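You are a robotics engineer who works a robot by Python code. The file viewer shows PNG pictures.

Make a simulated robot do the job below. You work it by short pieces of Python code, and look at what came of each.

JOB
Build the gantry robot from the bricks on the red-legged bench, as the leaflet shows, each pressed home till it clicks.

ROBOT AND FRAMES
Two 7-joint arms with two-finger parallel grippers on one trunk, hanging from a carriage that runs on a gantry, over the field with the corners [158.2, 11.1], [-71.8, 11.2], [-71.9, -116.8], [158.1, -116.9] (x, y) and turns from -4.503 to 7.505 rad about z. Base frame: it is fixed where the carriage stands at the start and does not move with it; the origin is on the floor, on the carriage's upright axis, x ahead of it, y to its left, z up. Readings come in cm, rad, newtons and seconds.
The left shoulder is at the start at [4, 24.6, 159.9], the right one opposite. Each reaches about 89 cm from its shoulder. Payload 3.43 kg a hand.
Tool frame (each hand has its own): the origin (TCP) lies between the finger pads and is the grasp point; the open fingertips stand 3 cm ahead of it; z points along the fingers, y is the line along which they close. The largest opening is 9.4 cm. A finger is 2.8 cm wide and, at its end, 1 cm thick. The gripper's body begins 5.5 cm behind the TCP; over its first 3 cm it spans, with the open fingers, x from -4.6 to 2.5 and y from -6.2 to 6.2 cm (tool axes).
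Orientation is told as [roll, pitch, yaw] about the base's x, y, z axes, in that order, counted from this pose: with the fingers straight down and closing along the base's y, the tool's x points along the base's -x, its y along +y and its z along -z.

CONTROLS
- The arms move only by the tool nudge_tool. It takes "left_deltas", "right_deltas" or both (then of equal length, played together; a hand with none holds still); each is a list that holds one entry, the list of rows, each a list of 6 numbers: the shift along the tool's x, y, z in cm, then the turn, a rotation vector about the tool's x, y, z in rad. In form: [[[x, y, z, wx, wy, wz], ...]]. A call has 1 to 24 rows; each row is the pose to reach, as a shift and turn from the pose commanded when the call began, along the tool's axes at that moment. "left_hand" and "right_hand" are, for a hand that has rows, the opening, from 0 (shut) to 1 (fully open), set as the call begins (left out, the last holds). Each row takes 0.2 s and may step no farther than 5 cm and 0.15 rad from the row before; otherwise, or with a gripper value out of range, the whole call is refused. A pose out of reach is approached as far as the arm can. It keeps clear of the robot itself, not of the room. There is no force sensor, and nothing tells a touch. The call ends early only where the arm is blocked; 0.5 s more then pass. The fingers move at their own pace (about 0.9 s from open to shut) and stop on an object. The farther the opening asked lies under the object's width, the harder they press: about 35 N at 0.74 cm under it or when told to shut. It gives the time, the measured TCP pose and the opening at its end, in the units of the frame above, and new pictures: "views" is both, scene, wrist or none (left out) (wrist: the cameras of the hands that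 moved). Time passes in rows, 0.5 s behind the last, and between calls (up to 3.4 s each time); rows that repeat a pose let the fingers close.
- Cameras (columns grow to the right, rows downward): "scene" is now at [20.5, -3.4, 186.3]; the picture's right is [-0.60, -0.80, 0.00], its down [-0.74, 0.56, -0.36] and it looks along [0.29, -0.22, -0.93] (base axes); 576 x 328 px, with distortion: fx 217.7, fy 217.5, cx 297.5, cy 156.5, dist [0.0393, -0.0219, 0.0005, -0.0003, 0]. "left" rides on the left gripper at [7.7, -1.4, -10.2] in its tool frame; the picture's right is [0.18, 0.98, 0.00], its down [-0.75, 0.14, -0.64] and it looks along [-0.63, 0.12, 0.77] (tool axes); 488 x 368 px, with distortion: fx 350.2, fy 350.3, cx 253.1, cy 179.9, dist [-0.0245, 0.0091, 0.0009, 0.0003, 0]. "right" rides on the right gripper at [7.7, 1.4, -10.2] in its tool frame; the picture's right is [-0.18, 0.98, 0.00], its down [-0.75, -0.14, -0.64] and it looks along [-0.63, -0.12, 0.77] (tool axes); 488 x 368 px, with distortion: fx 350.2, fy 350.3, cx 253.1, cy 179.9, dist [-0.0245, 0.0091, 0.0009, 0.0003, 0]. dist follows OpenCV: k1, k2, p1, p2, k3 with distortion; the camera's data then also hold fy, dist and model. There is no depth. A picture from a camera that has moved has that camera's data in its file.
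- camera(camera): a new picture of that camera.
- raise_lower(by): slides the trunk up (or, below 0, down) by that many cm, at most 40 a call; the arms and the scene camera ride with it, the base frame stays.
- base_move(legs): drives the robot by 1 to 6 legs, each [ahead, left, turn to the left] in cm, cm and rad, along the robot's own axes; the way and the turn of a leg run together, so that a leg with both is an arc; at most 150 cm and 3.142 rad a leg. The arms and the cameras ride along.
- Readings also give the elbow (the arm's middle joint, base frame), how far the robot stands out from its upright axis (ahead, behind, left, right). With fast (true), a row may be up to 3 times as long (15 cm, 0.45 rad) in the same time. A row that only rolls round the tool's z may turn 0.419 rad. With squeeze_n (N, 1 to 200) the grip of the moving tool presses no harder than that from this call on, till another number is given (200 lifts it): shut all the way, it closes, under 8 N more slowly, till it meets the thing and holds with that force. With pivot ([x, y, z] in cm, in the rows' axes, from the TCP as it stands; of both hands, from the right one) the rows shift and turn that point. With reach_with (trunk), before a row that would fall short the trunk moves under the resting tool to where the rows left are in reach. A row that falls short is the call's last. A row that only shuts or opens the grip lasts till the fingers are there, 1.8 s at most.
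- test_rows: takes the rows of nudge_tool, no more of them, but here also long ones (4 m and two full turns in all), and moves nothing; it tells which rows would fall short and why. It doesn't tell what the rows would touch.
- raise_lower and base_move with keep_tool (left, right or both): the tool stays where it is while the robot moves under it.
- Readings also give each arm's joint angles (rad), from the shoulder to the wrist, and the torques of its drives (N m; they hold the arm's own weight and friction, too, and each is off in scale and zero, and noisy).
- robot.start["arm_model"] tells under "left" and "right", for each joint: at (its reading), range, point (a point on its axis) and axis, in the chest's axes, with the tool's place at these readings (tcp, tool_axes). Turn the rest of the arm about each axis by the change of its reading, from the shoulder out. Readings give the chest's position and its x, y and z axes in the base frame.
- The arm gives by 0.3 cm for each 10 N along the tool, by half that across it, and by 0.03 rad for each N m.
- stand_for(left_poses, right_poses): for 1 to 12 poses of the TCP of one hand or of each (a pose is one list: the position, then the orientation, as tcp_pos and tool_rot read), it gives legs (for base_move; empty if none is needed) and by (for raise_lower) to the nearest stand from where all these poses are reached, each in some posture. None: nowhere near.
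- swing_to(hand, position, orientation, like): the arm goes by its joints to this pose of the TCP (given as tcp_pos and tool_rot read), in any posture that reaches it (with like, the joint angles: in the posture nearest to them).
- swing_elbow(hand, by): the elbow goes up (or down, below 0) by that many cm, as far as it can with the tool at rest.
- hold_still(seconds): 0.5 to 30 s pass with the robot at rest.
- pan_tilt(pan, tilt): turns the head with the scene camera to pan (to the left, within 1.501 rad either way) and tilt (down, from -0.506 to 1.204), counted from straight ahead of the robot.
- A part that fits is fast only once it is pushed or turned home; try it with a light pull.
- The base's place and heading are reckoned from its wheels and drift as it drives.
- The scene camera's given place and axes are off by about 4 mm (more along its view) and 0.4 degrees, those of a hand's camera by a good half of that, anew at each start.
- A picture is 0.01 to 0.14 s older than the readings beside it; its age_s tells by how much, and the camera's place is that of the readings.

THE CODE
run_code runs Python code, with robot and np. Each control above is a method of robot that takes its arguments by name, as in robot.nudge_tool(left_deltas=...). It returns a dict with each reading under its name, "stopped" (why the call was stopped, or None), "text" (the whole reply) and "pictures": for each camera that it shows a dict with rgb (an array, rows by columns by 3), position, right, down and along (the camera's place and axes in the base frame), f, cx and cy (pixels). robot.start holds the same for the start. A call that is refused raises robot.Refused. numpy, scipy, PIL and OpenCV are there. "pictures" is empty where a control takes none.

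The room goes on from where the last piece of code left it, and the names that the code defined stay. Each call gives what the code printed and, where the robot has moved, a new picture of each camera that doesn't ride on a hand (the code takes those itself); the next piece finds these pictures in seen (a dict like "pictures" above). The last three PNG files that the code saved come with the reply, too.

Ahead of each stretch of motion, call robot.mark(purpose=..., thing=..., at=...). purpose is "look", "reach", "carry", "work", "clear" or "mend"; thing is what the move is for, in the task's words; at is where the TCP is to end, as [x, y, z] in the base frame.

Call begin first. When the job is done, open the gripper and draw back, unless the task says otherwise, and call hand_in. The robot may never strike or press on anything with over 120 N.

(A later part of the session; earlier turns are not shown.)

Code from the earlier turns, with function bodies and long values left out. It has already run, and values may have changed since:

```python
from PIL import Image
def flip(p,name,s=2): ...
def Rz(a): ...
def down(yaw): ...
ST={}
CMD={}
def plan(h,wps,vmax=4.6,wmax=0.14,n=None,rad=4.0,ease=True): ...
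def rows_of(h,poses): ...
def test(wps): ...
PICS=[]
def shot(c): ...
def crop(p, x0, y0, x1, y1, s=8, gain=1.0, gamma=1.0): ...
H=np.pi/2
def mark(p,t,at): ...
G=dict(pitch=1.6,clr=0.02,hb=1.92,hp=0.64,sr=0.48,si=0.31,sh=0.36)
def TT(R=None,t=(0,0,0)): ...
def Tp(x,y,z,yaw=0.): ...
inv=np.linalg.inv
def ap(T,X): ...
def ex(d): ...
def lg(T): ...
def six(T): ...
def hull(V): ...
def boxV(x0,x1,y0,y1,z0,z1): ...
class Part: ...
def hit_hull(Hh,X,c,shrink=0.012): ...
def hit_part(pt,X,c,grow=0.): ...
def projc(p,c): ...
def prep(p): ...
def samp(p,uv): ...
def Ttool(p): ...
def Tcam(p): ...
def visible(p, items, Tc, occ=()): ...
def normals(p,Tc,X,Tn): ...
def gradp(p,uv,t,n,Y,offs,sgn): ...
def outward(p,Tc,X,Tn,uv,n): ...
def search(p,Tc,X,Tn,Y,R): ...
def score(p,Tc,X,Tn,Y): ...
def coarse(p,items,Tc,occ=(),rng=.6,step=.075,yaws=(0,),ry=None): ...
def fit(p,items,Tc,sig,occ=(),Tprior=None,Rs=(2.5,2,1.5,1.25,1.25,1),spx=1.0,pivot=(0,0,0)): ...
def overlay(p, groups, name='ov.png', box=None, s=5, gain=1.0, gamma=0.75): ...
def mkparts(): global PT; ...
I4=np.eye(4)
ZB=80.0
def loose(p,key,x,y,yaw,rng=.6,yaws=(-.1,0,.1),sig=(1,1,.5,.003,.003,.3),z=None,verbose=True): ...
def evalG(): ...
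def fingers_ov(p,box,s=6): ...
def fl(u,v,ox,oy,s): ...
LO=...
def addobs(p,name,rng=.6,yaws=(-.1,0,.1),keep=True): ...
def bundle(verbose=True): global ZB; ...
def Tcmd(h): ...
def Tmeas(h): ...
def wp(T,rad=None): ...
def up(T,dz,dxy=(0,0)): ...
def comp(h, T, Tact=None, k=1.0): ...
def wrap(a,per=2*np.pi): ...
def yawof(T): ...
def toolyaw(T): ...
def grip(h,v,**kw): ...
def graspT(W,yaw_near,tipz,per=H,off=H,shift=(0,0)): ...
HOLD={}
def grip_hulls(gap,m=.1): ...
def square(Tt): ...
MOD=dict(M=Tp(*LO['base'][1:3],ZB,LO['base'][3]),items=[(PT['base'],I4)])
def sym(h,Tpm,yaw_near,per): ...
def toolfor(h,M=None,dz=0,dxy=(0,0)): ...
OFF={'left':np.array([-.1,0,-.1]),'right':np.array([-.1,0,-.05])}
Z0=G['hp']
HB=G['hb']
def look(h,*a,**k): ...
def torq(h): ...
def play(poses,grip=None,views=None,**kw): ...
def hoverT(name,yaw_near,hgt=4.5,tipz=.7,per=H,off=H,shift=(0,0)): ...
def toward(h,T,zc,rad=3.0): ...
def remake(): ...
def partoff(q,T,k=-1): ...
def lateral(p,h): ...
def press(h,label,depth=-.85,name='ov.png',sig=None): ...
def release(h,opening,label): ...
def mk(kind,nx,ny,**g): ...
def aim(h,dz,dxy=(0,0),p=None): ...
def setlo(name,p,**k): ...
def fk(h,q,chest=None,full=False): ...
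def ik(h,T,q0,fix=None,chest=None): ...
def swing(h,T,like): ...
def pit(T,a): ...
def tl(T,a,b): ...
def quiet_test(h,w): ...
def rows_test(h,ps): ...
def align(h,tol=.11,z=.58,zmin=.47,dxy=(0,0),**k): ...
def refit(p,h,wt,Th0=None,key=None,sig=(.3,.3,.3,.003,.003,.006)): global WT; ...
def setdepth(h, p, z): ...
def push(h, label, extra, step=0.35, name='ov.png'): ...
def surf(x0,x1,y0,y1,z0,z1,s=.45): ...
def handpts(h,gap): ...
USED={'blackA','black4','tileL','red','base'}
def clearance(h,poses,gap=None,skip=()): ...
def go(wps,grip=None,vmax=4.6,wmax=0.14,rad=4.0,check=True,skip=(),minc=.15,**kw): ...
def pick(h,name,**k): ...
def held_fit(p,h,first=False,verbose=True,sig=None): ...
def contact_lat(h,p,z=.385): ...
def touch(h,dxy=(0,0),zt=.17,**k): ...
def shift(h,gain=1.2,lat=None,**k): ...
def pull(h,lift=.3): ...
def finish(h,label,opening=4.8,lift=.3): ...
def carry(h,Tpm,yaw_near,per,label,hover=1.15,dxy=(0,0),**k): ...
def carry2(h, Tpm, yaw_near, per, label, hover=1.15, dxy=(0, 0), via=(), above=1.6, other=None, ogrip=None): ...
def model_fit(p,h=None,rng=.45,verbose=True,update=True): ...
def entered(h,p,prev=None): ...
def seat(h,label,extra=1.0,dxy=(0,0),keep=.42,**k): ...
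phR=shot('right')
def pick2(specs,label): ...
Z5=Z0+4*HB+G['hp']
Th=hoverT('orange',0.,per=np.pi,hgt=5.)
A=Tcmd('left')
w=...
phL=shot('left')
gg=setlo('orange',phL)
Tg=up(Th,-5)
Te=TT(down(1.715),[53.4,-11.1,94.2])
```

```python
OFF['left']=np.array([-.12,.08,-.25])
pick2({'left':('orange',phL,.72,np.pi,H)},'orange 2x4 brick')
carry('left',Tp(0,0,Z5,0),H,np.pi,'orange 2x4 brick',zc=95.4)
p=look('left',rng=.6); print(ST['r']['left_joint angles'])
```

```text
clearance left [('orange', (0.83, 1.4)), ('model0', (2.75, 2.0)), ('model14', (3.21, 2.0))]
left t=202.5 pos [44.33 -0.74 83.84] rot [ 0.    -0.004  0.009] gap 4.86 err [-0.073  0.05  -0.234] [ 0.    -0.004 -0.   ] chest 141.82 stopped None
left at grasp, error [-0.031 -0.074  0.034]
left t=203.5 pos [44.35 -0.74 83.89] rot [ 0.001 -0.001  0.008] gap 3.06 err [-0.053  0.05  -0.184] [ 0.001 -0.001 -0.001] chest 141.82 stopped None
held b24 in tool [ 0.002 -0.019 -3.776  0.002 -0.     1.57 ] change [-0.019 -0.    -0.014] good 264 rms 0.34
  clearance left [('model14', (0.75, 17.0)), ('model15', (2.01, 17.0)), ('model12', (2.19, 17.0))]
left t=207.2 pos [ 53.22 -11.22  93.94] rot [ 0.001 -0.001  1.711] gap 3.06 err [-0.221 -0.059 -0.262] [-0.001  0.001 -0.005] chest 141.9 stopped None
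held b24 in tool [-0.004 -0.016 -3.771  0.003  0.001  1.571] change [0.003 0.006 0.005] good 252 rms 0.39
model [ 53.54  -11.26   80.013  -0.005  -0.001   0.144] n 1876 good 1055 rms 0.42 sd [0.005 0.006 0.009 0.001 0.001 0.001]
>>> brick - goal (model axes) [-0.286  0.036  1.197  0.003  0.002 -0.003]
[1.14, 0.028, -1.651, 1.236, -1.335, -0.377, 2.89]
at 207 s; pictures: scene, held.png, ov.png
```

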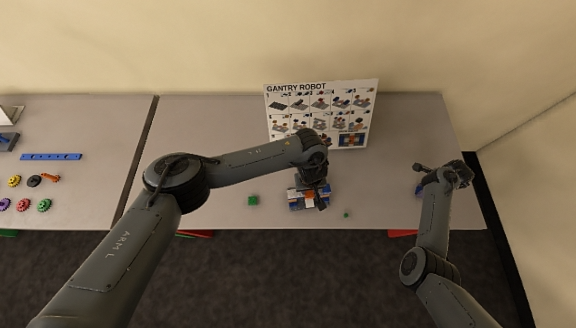

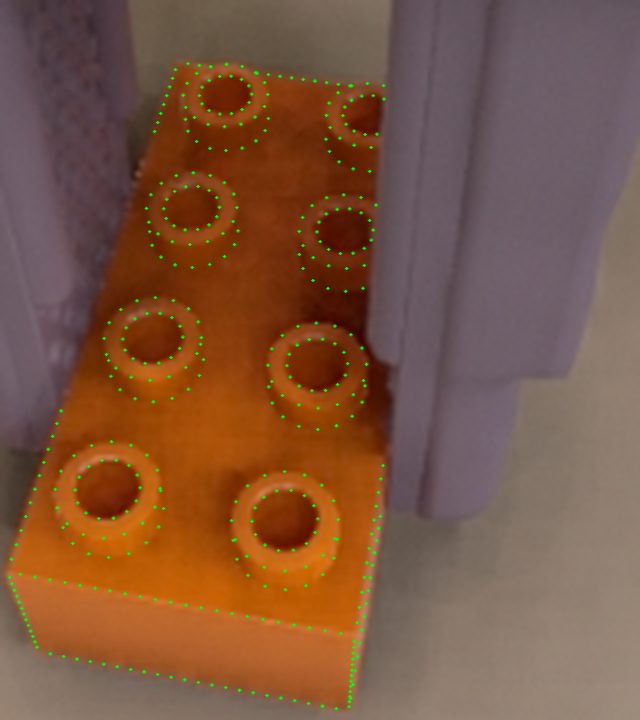

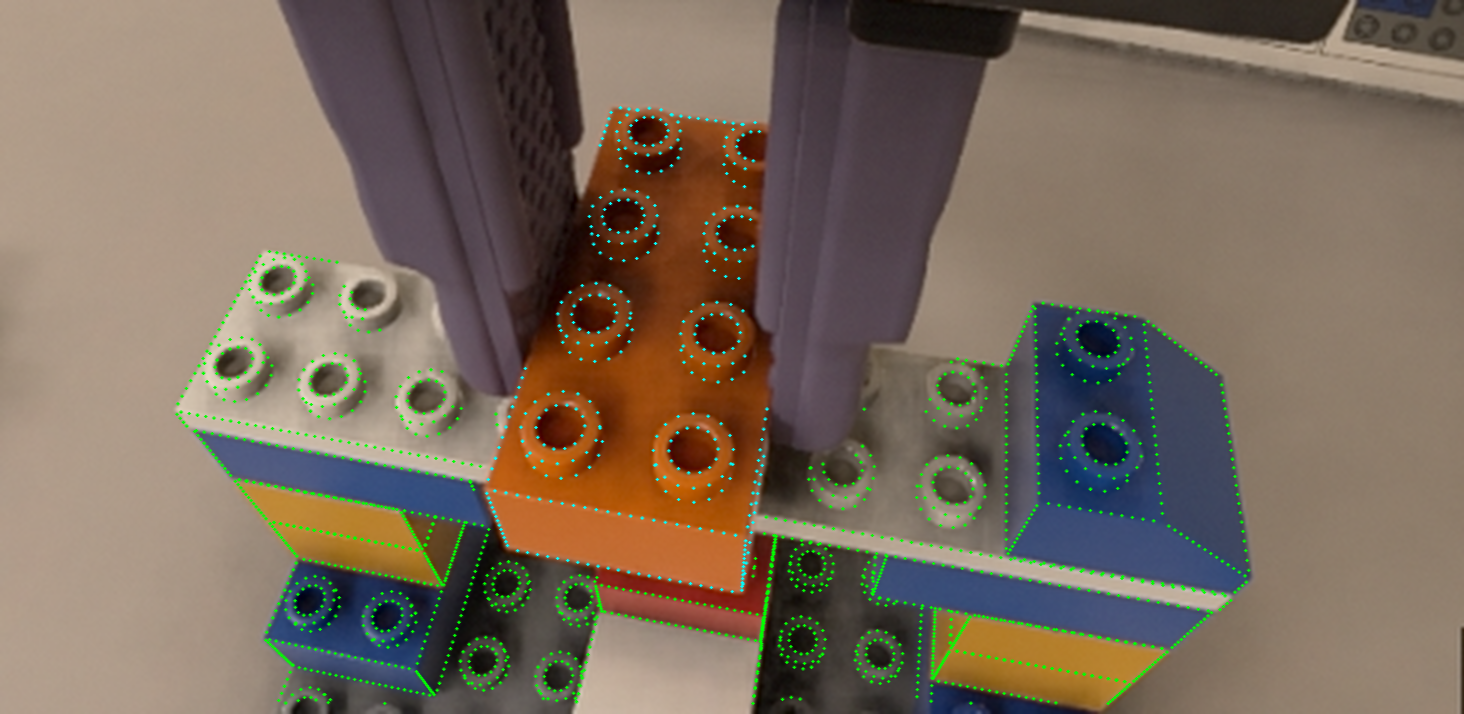

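```python
p=seat('left','orange 2x4 brick',1.0)
```

```text
left t=208.2 pos [ 53.36 -11.06  93.21] rot [-0.002  0.     1.719] gap 3.06 err [-0.251  0.1    0.035] [-0.002 -0.002 -0.   ] chest 141.92 stopped None
held b24 in tool [-0.002 -0.017 -3.773  0.003  0.001  1.572] change [-0.    -0.002 -0.002] good 252 rms 0.41
model [ 53.502 -11.039  80.041  -0.005  -0.001   0.146] n 1919 good 1106 rms 0.41 sd [0.005 0.006 0.008 0.001 0.001 0.001]
>>> brick - goal (model axes) [-0.108 -0.046  0.436  0.002 -0.002  0.003]
    in contact: lateral [-0.116 -0.014] torque change [-1.98 -0.32 -1.19 -1.66  0.19  0.03  0.14]
left t=209.1 pos [ 53.64 -11.11  93.24] rot [0.001 0.001 1.719] gap 3.06 err [-0.106  0.014  0.065] [-0.003  0.001 -0.   ] chest 141.91 stopped None
held b24 in tool [-0.003 -0.015 -3.773  0.003  0.001  1.571] change [ 0.002  0.001 -0.   ] good 256 rms 0.39
model [ 53.663 -11.159  80.169  -0.006  -0.002   0.149] n 1920 good 1119 rms 0.40 sd [0.005 0.006 0.008 0.001 0.001 0.001]
>>> brick - goal (model axes) [ 0.01  -0.014  0.338  0.002  0.002  0.   ]
    in contact: lateral [ 0.017 -0.044] torque change [-1.12 -0.04 -0.93 -1.14  0.31 -0.1   0.07]
left t=209.8 pos [ 53.68 -10.91  92.9 ] rot [0.003 0.003 1.719] gap 3.06 err [-0.066  0.214  0.725] [-0.006  0.002 -0.   ] chest 142.01 stopped None
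held b24 in tool [-0.004 -0.014 -3.772  0.003  0.     1.571] change [0.001 0.001 0.002] good 256 rms 0.39
model [ 53.691 -10.965  80.147  -0.006  -0.001   0.149] n 1937 good 1141 rms 0.40 sd [0.005 0.005 0.008 0.001 0.001 0.001]
>>> brick - goal (model axes) [ 0.01  -0.016  0.022  0.     0.004 -0.   ]
torque change [-7.41  1.03 -3.32 -2.73  0.65 -0.36  0.03]
at 210 s; pictures: scene, ov.png
```

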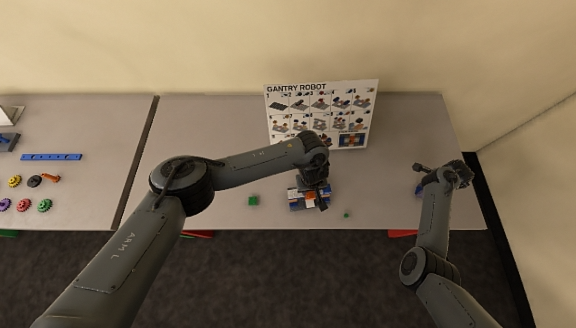

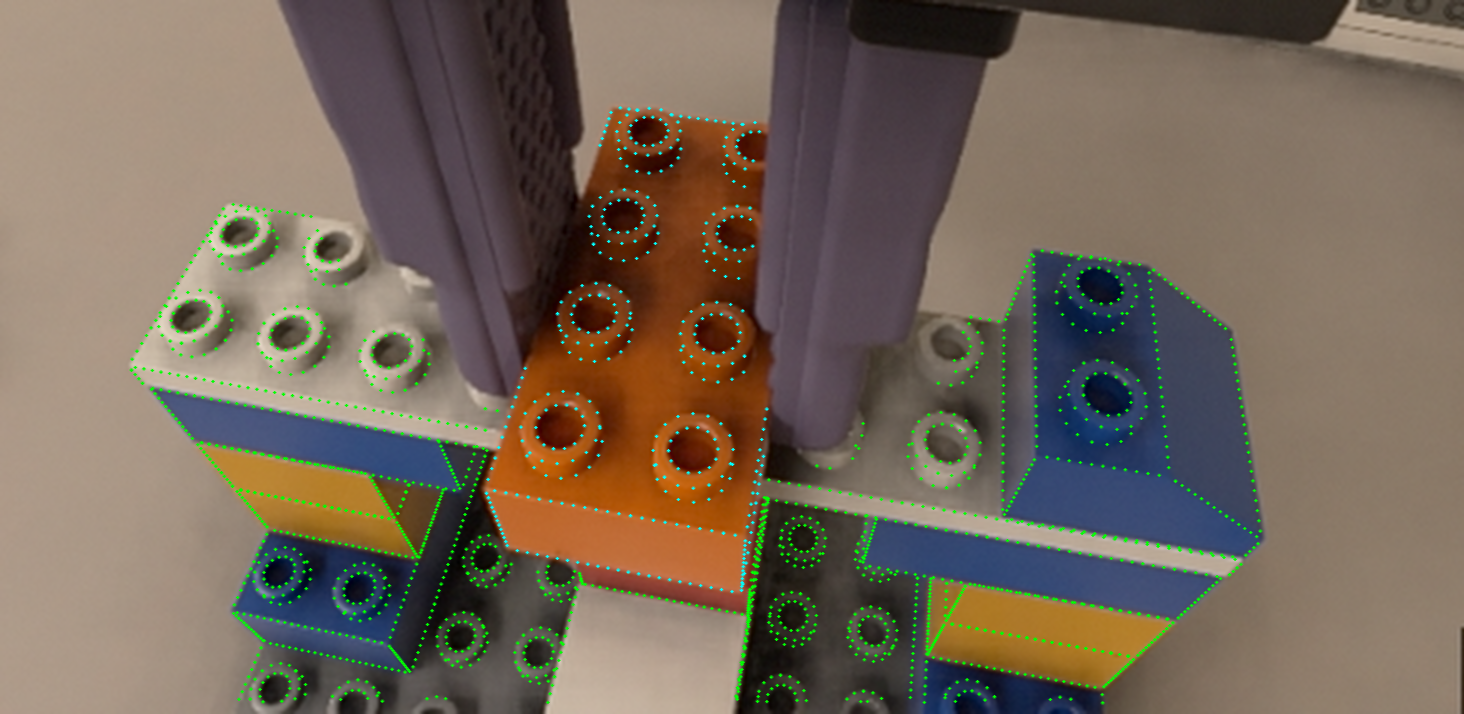

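```python
p=finish('left','orange 2x4 brick',opening=4.5)
print(LO['blackB'] if 'blackB' in LO else LO.keys())
import inspect
```

```text
left t=210.6 pos [ 53.65 -11.13  93.01] rot [ 0.    -0.001  1.719] gap 3.06 err [-0.096 -0.006 -0.295] [-0.001 -0.    -0.   ] chest 141.91 stopped None
PULL: hand rose 0.11 brick - goal [ 0.012 -0.022  0.028  0.002  0.004  0.001] good 1149 of 1141 HOLDS
left t=211.1 pos [ 53.6  -11.16  92.75] rot [ 0.001 -0.001  1.719] gap 3.06 err [-0.146 -0.036 -0.225] [-0.001  0.001 -0.   ] chest 141.93 stopped None
left t=211.9 pos [ 53.61 -11.17  92.76] rot [ 0.001 -0.001  1.719] gap 4.53 err [-0.136 -0.046 -0.215] [-0.001  0.001 -0.   ] chest 141.93 stopped None
released; model [ 53.616 -11.172  79.98   -0.005  -0.      0.149] good 1405 rms 0.42 | part offset [ 0.019 -0.029  0.027 -0.001 -0.     0.001] rms 0.36
['b22', np.float64(3.3985056667835156), np.float64(-9.54425368072078), np.float64(-0.38081977862450267)]
at 212 s; pictures: scene, rel.png
```

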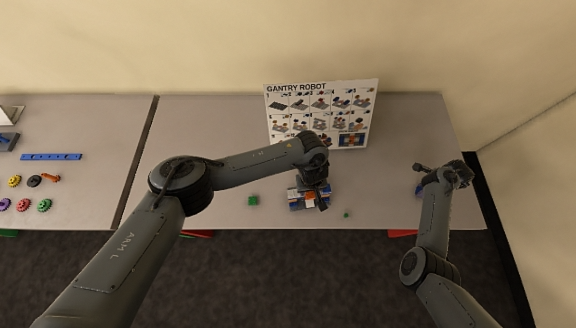

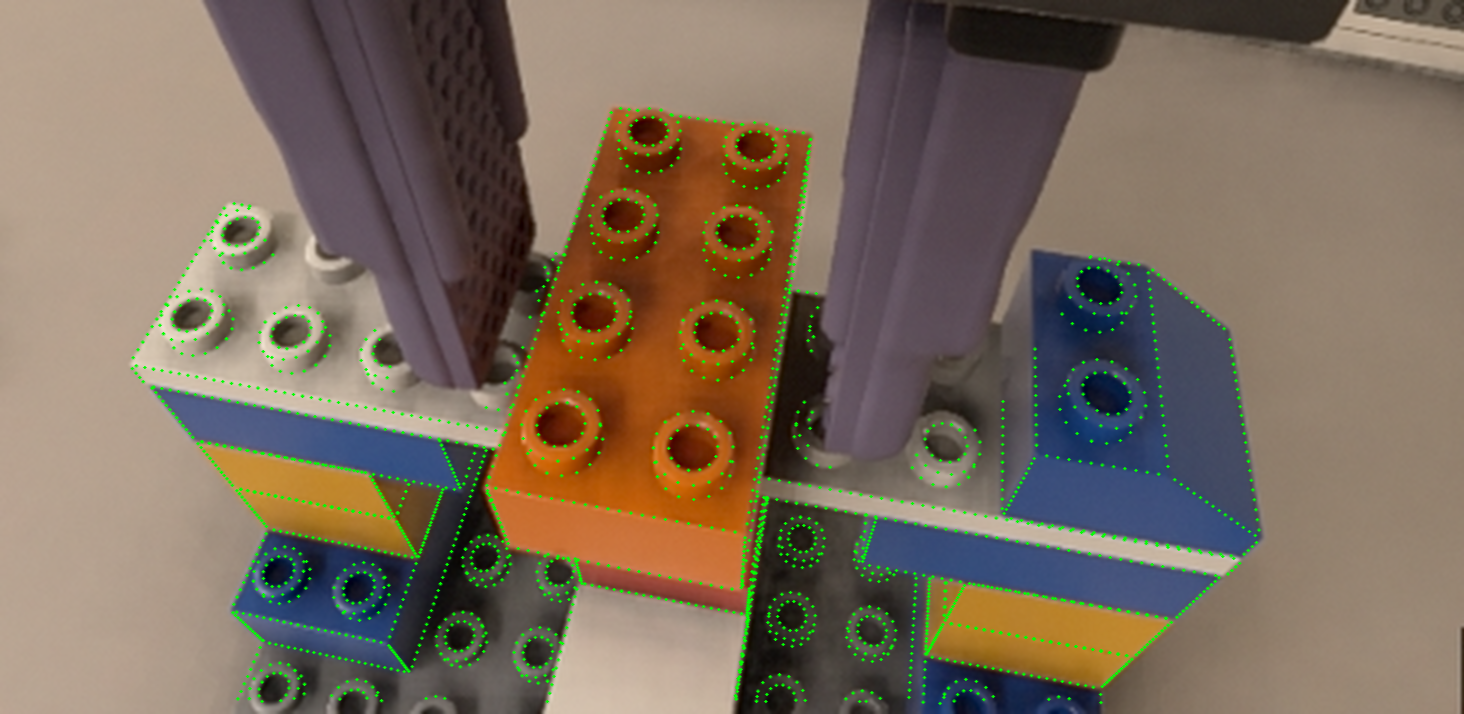

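```python
for yn in (1.2,-.3):
    w=toward('left',hoverT('blackB',yn),96.5); print(yn,quiet_test('left',w))
G=sym('right',Tp(-6.4,0,Z5,np.pi),.14,2*np.pi); HOLD['right']['goal']=G; Tg=toolfor('right',dz=1.15); print(six(Tg),toolyaw(Tg))
A=Tcmd('right'); zc=97.2
w=[wp(up(A,zc-A[2,3]),2.0),wp(up(Tg,zc-Tg[2,3]),2.0),wp(Tg)]
print(quiet_test('right',w)); print(clearance('right',plan('right',w),None,()))
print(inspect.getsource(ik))
```

```text
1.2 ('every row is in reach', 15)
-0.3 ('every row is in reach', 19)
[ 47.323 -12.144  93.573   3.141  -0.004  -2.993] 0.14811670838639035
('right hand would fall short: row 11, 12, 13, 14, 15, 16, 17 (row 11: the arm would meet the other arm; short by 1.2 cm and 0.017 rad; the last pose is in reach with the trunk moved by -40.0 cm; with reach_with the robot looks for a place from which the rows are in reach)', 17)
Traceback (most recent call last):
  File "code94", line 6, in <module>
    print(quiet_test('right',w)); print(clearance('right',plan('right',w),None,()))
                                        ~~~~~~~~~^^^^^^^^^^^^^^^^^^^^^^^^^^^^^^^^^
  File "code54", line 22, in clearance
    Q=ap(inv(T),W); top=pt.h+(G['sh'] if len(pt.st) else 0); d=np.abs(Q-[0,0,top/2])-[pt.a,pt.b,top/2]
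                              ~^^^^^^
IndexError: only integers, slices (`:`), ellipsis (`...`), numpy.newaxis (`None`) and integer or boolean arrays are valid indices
at 212 s; pictures: scene
```

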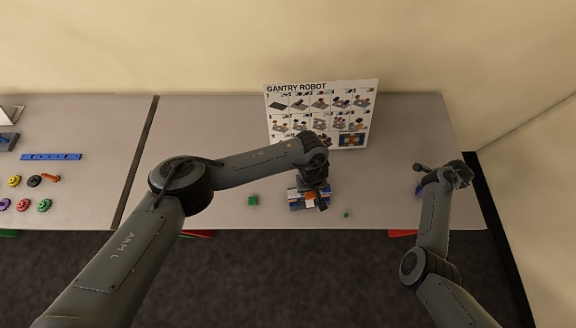

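```python
import linecache,re
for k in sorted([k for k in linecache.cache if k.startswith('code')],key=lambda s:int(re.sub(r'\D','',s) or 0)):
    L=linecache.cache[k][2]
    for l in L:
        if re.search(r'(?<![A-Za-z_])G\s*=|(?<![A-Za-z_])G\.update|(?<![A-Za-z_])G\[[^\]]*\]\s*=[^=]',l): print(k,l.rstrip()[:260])
keys=set()
for k in linecache.cache:
    if k.startswith('code'):
        for l in linecache.cache[k][2]: keys|=set(re.findall(r"(?<![A-Za-z_])G\['(\w+)'\]",l))
print(keys)
```

```text
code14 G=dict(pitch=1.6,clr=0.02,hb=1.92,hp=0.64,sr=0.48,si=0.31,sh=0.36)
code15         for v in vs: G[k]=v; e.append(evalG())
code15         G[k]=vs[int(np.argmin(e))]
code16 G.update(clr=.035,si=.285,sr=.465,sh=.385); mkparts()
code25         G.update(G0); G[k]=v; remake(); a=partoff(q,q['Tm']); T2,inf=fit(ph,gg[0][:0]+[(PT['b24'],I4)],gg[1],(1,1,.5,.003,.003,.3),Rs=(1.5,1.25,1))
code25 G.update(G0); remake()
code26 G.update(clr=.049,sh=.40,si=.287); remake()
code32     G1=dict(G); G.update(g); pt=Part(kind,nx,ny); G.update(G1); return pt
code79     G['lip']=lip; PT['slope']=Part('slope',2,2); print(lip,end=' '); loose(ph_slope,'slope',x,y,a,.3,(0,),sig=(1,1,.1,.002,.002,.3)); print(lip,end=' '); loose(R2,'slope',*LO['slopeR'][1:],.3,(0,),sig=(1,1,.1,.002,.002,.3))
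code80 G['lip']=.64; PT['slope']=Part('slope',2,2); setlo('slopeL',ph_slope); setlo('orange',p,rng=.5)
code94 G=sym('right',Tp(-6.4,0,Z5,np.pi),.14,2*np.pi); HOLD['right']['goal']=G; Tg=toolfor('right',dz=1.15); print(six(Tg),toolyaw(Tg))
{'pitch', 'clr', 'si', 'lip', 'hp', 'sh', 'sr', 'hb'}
at 212 s; pictures: none, as the robot has not moved
```

```python
G=dict(pitch=1.6,clr=.049,hb=1.92,hp=.64,sr=.465,si=.287,sh=.40,lip=.64)
print(clearance('right',plan('right',w),None,()))
def both_test(wps):
    ps={h:plan(h,w_,4.6,.14,None,rad=4.0) for h,w_ in wps.items()}
    n=max(len(v) for v in ps.values()); print({h:len(v) for h,v in ps.items()}); ps={h:v+[v[-1]]*(n-len(v)) for h,v in ps.items()}
    a={h+'_deltas':[rows_of(h,v if len(v)<=24 else [v[int(i)] for i in np.linspace(0,len(v)-1,24)])] for h,v in ps.items()}
    print('min distance',min(np.linalg.norm(a_[:3,3]-b_[:3,3]) for a_,b_ in zip(*ps.values())))
    return robot.test_rows(**a)['text']
for yn in (1.2,-.3):
    wl=toward('left',hoverT('blackB',yn),96.5); print(yn,both_test({'left':wl,'right':w}))
```

```text
[('model14', (0.85, 17.0)), ('model13', (1.49, 17.0)), ('model15', (2.55, 11.8))]
{'left': 15, 'right': 17}
Traceback (most recent call last):
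  File "code96", line 10, in <module>
    wl=toward('left',hoverT('blackB',yn),96.5); print(yn,both_test({'left':wl,'right':w}))
                                                         ~~~~~~~~~^^^^^^^^^^^^^^^^^^^^^^^
  File "code96", line 7, in both_test
    print('min distance',min(np.linalg.norm(a_[:3,3]-b_[:3,3]) for a_,b_ in zip(*ps.values())))
                         ~~~^^^^^^^^^^^^^^^^^^^^^^^^^^^^^^^^^^^^^^^^^^^^^^^^^^^^^^^^^^^^^^^^^^
  File "code96", line 7, in <genexpr>
    print('min distance',min(np.linalg.norm(a_[:3,3]-b_[:3,3]) for a_,b_ in zip(*ps.values())))
                                            ~~^^^^^^
TypeError: tuple indices must be integers or slices, not tuple
at 212 s; pictures: none, as the robot has not moved
```

```python
import types,dis
def gl(co):
    s={i.argval for i in dis.get_instructions(co) if i.opname=='LOAD_GLOBAL'}
    for c_ in co.co_consts:
        if isinstance(c_,types.CodeType): s|=gl(c_)
    return s
used={}
for n_,v_ in list(globals().items()):
    if isinstance(v_,types.FunctionType) and v_.__code__.co_filename.startswith('code'):
        for g_ in gl(v_.__code__): used.setdefault(g_,[]).append(n_)
print({g_:used[g_] for g_ in ('L','A','w','zc','Tg','k','l','f','keys','yn','wl','p','re','dis','types','used','gl') if g_ in used})
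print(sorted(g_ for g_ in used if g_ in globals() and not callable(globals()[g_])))
def both_test(wps):
    ps={h:plan(h,w_,4.6,.14,None,rad=4.0) for h,w_ in wps.items()}
    n=max(len(v) for v in ps.values()); print({h:len(v) for h,v in ps.items()}); ps={h:v+[v[-1]]*(n-len(v)) for h,v in ps.items()}
    a={h+'_deltas':[rows_of(h,v if len(v)<=24 else [v[int(i)] for i in np.linspace(0,len(v)-1,24)])] for h,v in ps.items()}
    if len(ps)>1: print('min distance',min(np.linalg.norm(a_[0]-b_[0]) for a_,b_ in zip(*ps.values())))
    return robot.test_rows(**a)['text']
for yn in (1.2,-.3):
    wl=toward('left',hoverT('blackB',yn),96.5); print(yn,both_test({'left':wl,'right':w}))
```

```text
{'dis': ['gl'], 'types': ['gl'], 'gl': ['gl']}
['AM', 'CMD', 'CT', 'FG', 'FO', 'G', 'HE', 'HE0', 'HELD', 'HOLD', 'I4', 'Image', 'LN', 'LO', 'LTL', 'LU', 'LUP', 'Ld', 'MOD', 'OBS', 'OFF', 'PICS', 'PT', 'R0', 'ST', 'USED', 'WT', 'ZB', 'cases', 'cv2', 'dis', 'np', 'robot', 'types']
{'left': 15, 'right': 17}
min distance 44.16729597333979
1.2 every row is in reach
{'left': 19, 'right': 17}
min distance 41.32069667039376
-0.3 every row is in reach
at 212 s; pictures: scene
```

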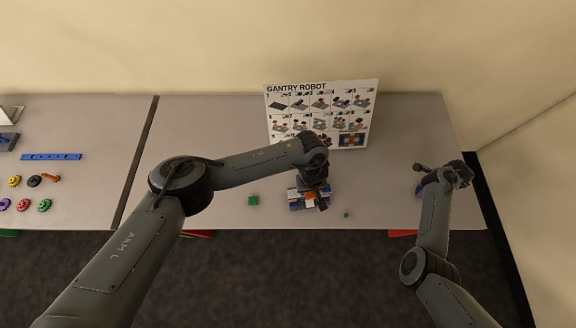

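```python
wl=toward('left',hoverT('blackB',-.3),96.5)
r_=carry('right',Tp(-6.4,0,Z5,np.pi),.14,2*np.pi,'blue slope brick',zc=97.2,other={'left':wl},ogrip={'left':.56})
p=look('right',rng=.6)
pb=shot('left'); gg=setlo('blackB',pb); overlay(pb,[gg],'a.png',(0,100,488,368),3)
```

```text
clearance right [('model14', (0.75, 17.0)), ('model13', (1.39, 17.0)), ('model15', (2.55, 11.8))]
  clearance left [('model16', (0.5, 0.6)), ('model14', (0.79, 0.2)), ('model15', (1.0, 0.2))]
right t=216.1 pos [ 47.3  -12.12  93.53] rot [-0.003  0.002  0.146] gap 3.05 err [-0.263 -0.196  0.057] [-0.003 -0.003 -0.002] chest 141.81 stopped None
left t=216.1 pos [ 3.39 -9.74 88.19] rot [ 0.001 -0.004 -0.382] gap 5.25 err [-0.129 -0.116 -0.326] [-0.001 -0.004 -0.001] chest 141.81 stopped None
held slope in tool [-0.016  0.025 -3.403  0.     0.005 -3.141] change [-0.002  0.002 -0.006] good 108 rms 0.36
model [ 53.411 -10.974  80.159  -0.002   0.001   0.145] n 1147 good 606 rms 0.47 sd [0.008 0.01  0.02  0.001 0.001 0.001]
>>> brick - goal (model axes) [ 0.151 -0.253  1.    -0.001 -0.004  0.001]
blackB left b22 [ 3.292 -9.446 80.077  0.     0.    -0.376] n 328 good 222 rms 0.29 sd [0.017 0.008 0.035]
at 216 s; pictures: scene, ov.png, a.png
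```

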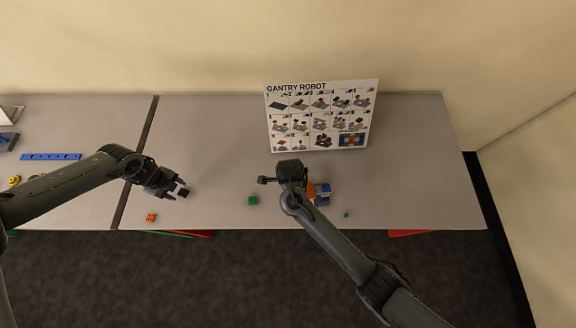

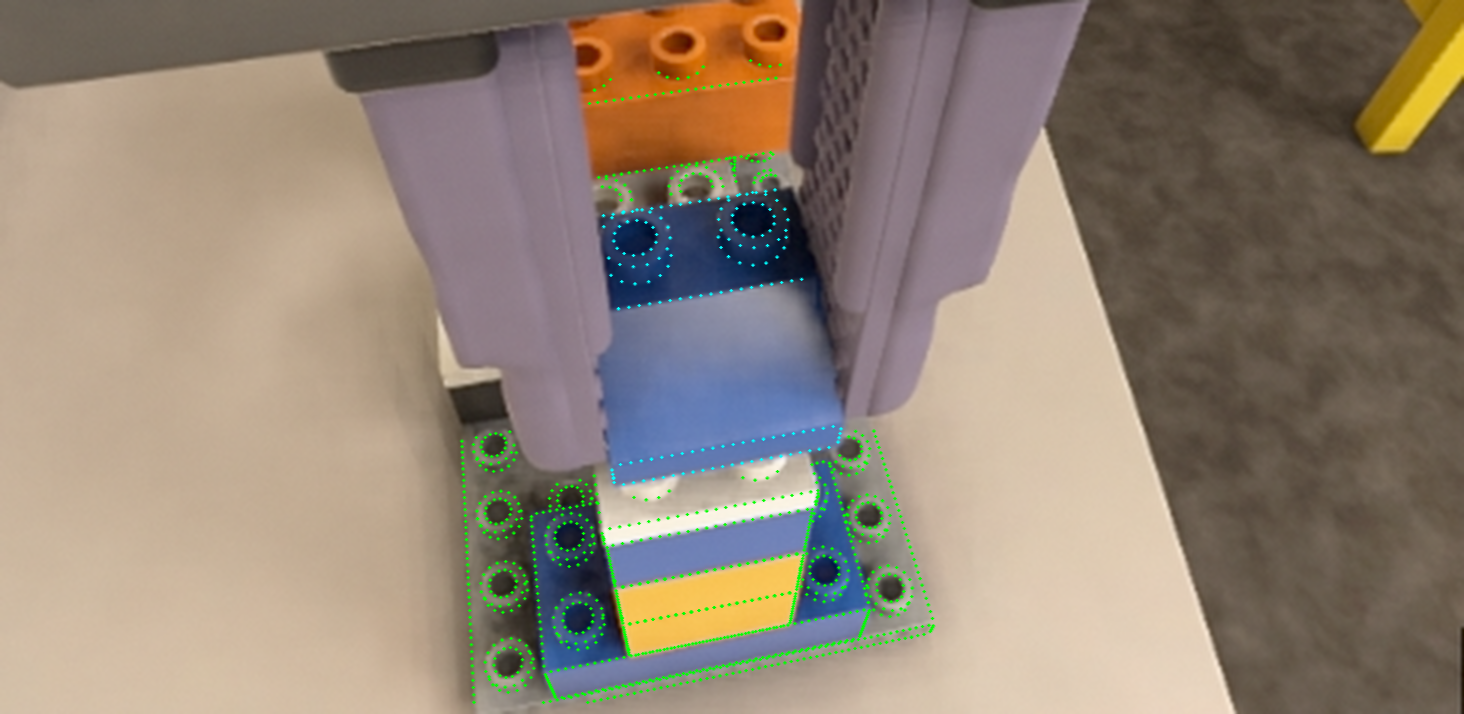

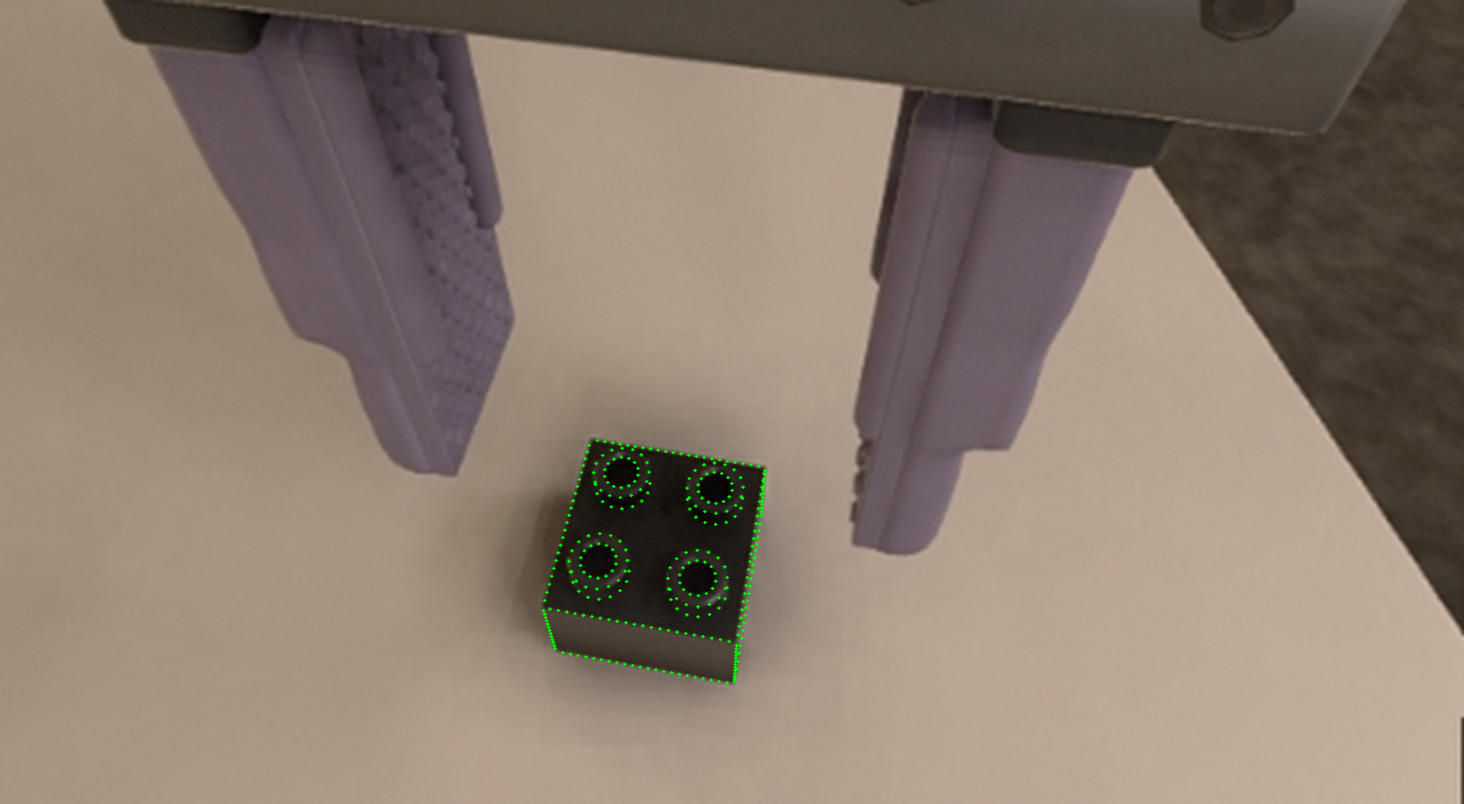

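```python
p=seat('right','blue slope brick',1.0)
```

```text
right t=216.9 pos [ 47.09 -11.99  92.8 ] rot [-0.003  0.003  0.146] gap 3.05 err [-0.361 -0.199  0.157] [-0.003 -0.002 -0.001] chest 141.82 stopped None
held slope in tool [-0.015  0.027 -3.403 -0.     0.005 -3.141] change [-0.001 -0.002 -0.001] good 111 rms 0.34
model [ 53.352 -10.935  80.031  -0.001   0.002   0.144] n 1133 good 612 rms 0.46 sd [0.008 0.009 0.019 0.001 0.001 0.001]
>>> brick - goal (model axes) [ 0.011 -0.142  0.395 -0.002 -0.003  0.002]
    in contact: lateral [ 0.017 -0.144] torque change [-1.49  0.48 -0.33 -1.84  0.07  0.39  0.02]
right t=217.8 pos [ 47.15 -12.05  92.88] rot [-0.003  0.002  0.146] gap 3.05 err [-0.256 -0.427  0.237] [-0.003 -0.003 -0.001] chest 141.81 stopped None
held slope in tool [-0.014  0.024 -3.404  0.     0.005 -3.141] change [-0.001  0.003 -0.   ] good 107 rms 0.39
model [ 53.434 -11.113  80.191  -0.001   0.001   0.146] n 1132 good 622 rms 0.44 sd [0.008 0.009 0.019 0.001 0.001 0.001]
>>> brick - goal (model axes) [ 0.012 -0.012  0.317 -0.002 -0.004  0.001]
    in contact: lateral [-0.031 -0.004] torque change [-1.15  0.2  -0.18 -1.2  -0.02  0.23  0.02]
right t=218.6 pos [ 47.14 -11.76  92.49] rot [-0.005  0.003  0.146] gap 3.05 err [-0.266 -0.137  0.847] [-0.005 -0.002 -0.001] chest 141.84 stopped None
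held slope in tool [-0.006  0.024 -3.414  0.     0.005 -3.141] change [-0.008 -0.    -0.01 ] good 106 rms 0.41
model [ 53.432 -10.868  80.141  -0.003   0.001   0.144] n 1091 good 585 rms 0.46 sd [0.008 0.01  0.019 0.001 0.001 0.001]
>>> brick - goal (model axes) [ 0.021  0.003 -0.03  -0.002 -0.003  0.002]
torque change [-2.36  3.95  0.39 -5.03  0.09  1.2  -0.04]
at 219 s; pictures: scene, ov.png
```

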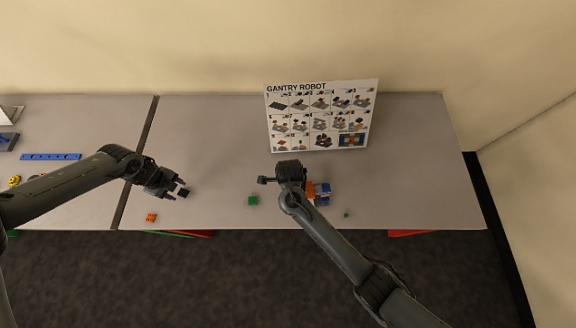

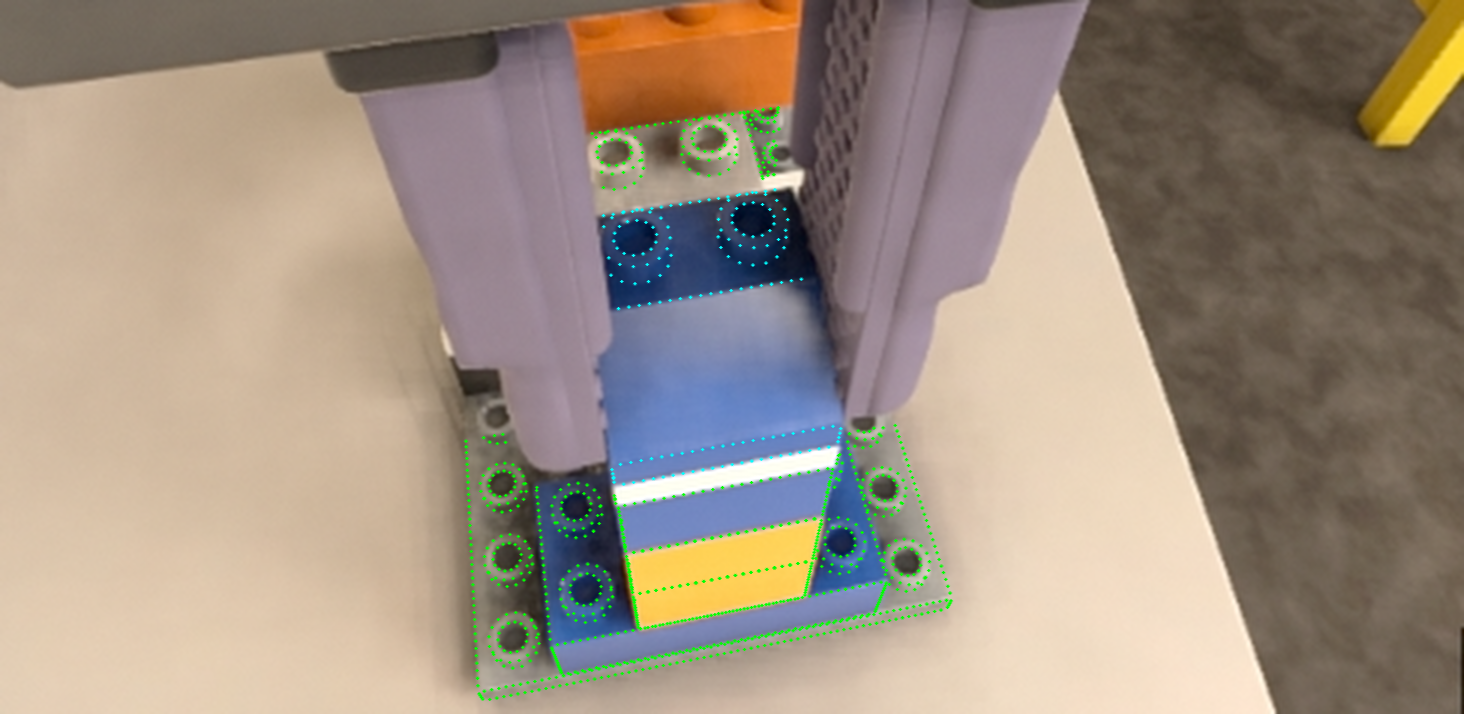

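```python
p=finish('right','blue slope brick',opening=4.5,lift=.25)
```

```text
right t=219.5 pos [ 47.09 -11.92  92.82] rot [-0.004  0.006  0.144] gap 3.05 err [-0.316 -0.297  0.097] [-0.005  0.001 -0.003] chest 141.8 stopped None
PULL: hand rose 0.33 brick - goal [ 0.028 -0.021 -0.036  0.001 -0.008  0.003] good 597 of 585 HOLDS
right t=220.0 pos [ 47.07 -11.88  92.57] rot [-0.005  0.001  0.145] gap 3.05 err [-0.336 -0.257  0.127] [-0.005 -0.004 -0.002] chest 141.81 stopped None
right t=221.0 pos [ 47.1  -11.86  92.59] rot [-0.005  0.002  0.145] gap 4.55 err [-0.306 -0.237  0.147] [-0.005 -0.003 -0.002] chest 141.81 stopped None
released; model [ 53.384 -10.978  80.181  -0.005   0.001   0.145] good 944 rms 0.42 | part offset [-0.062 -0.01   0.074  0.     0.     0.003] rms 0.40
at 221 s; pictures: scene, rel.png
```

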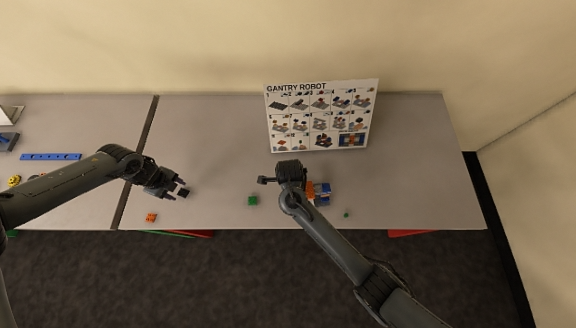

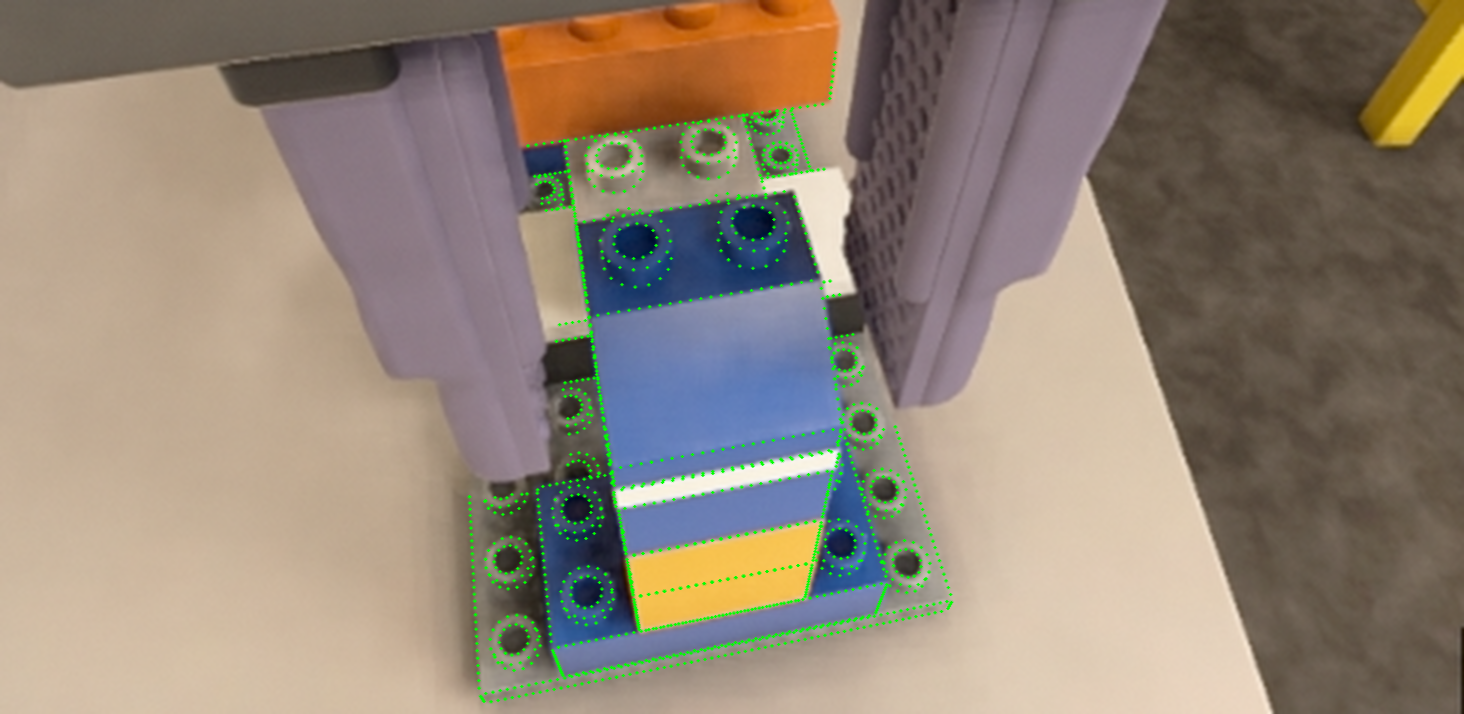

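```python
Mx=MOD['M']
for yr in (.145,-.6,-1.42):
    Tr=TT(down(yr),[LO['round'][1],LO['round'][2],ZB+.7+3+4.5])
    wr=toward('right',Tr,96.6)
    Tl=TT(down(.145),ap(Mx,[0,0,Z5+HB+3.7]))
    A=Tcmd('left')
    wl=[wp(up(A,97.8-A[2,3]),2.),wp(up(Tl,3),2.),wp(Tl)]
    pr=plan('right',wr+[wp(up(Tr,-4.5))],4.6,.14,None,rad=4.); pl=plan('left',wl,4.6,.14,None,rad=4.)
    sub=lambda v,n:[v[int(i)] for i in np.linspace(0,len(v)-1,n)]
    pr=sub(pr,10)+[pr[-1]]*12; pl=[CMD['left']]*10+sub(pl,12)
    print(yr,robot.test_rows(left_deltas=[rows_of('left',pl)],right_deltas=[rows_of('right',pr)])['text'])
    # and the way from the round brick to its seat
    Ts=TT(down(yr),ap(Mx,[-.8,-.8,Z5+2*HB+.64+3.7]))
    w2=wr+[wp(up(Tr,-4.5)),wp(up(Tr,100.2-Tr[2,3]),2.),wp(up(Ts,100.2-Ts[2,3]),2.),wp(Ts)]
    print('   ',quiet_test('right',w2),Ts[:3,3])
```

```text
0.145 every row is in reach
    ('every row is in reach', 17) [ 52.707 -11.885  97.206]
-0.6 every row is in reach
    ('every row is in reach', 18) [ 52.707 -11.885  97.206]
-1.42 every row is in reach
    ('right hand would fall short: row 21, 22 (row 21: joint 6, 7 at its end (1 is at the shoulder); short by 3.4 cm and 0.0 rad; another posture of the arm reaches the last pose; with reach_with the robot looks for a place from which the rows are in reach)', 24) [ 52.707 -11.885  97.206]
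at 221 s; pictures: scene
```

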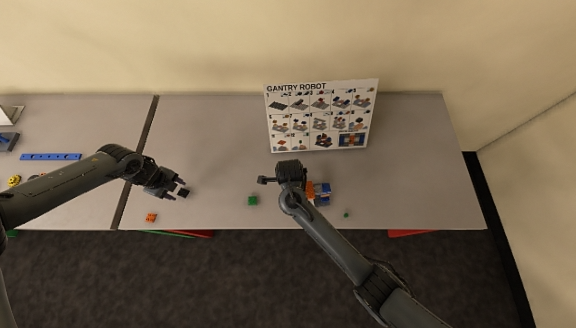

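```python
Tr=TT(down(.145),[LO['round'][1],LO['round'][2],ZB+.7+3+4.5])
wr=toward('right',Tr,96.6)
q=pick('left','blackB',p=pb,tipz=.7,label='black 2x2 brick',other={'right':wr},ogrip={'right':.38})
pr_=shot('right'); gg=setlo('round',pr_,yaws=(0,),rng=.8); overlay(pr_,[gg],'a.png',(120,150,380,368),5)
```

```text
left b22 [ 3.292 -9.446 80.077  0.     0.    -0.376] n 328 good 222 rms 0.29 sd [0.017 0.008 0.035]
  clearance left [('blackB', (0.89, 2.0)), ('oplate', (7.71, 2.0))]
  clearance right [('model17', (0.69, 0.2)), ('model14', (0.87, 0.2)), ('model13', (1.39, 0.2))]
left t=223.2 pos [ 3.2  -9.15 83.95] rot [ 0.    -0.001 -0.376] gap 5.25 err [-0.221  0.18  -0.153] [-0.    -0.001 -0.001] chest 141.81 stopped None
right t=223.2 pos [ 68.03 -18.6   88.24] rot [-0.005  0.002  0.145] gap 3.53 err [-0.154 -0.309  0.074] [-0.005  0.001  0.   ] chest 141.81 stopped None
at grasp, error [-0.092  0.296  0.173]
left t=224.2 pos [ 3.21 -9.16 83.93] rot [-0.002  0.    -0.378] gap 3.05 err [-0.211  0.17  -0.173] [-0.002  0.001 -0.003] chest 141.81 stopped None
held b22 in tool [-0.004 -0.023 -3.728  0.    -0.    -0.   ] change [-0.095 -0.023  0.048] good 157 rms 0.31
brick in world [ 3.195 -9.187 80.202 -0.002 -0.    -0.378]
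round right round [ 67.844 -18.511  80.065   0.      0.     -0.009] n 100 good 75 rms 0.33 sd [0.028 0.009 0.058]
at 224 s; pictures: scene, held.png, a.png
```

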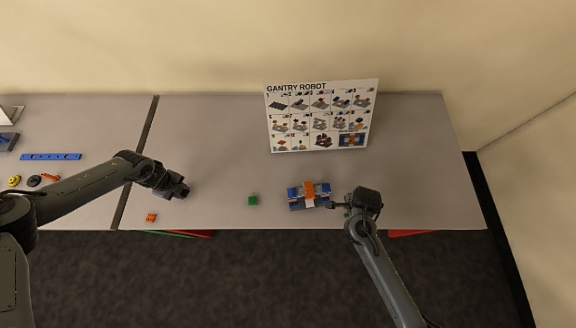

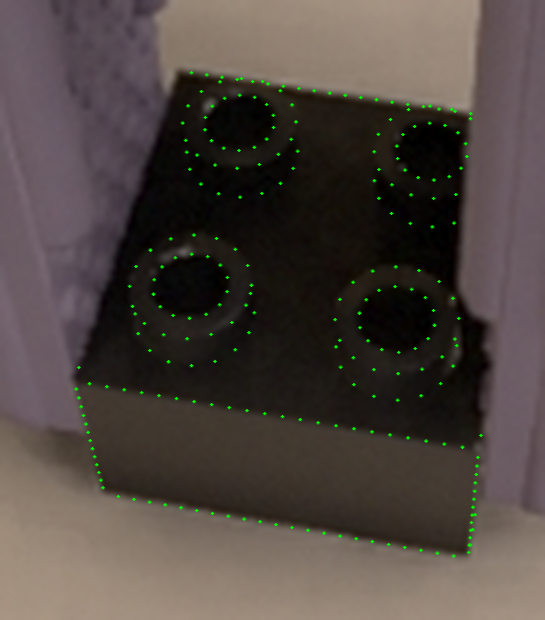

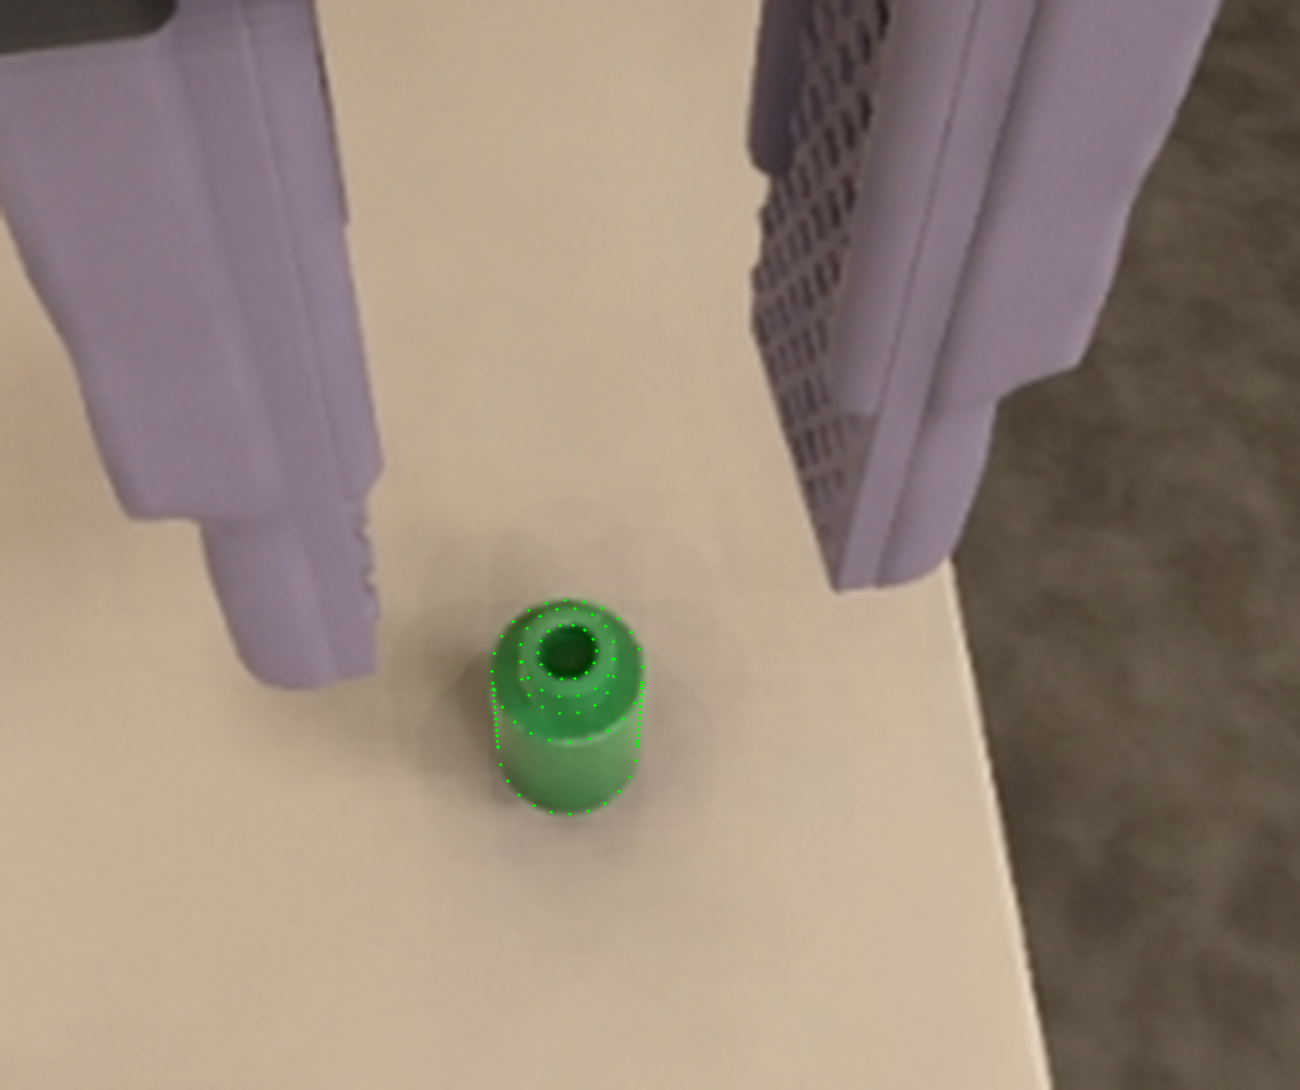

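```python
flip(PICS[4],'left.png',3); flip(PICS[5],'right.png',3)
```

```text
at 224 s; pictures: left.png, right.png
```

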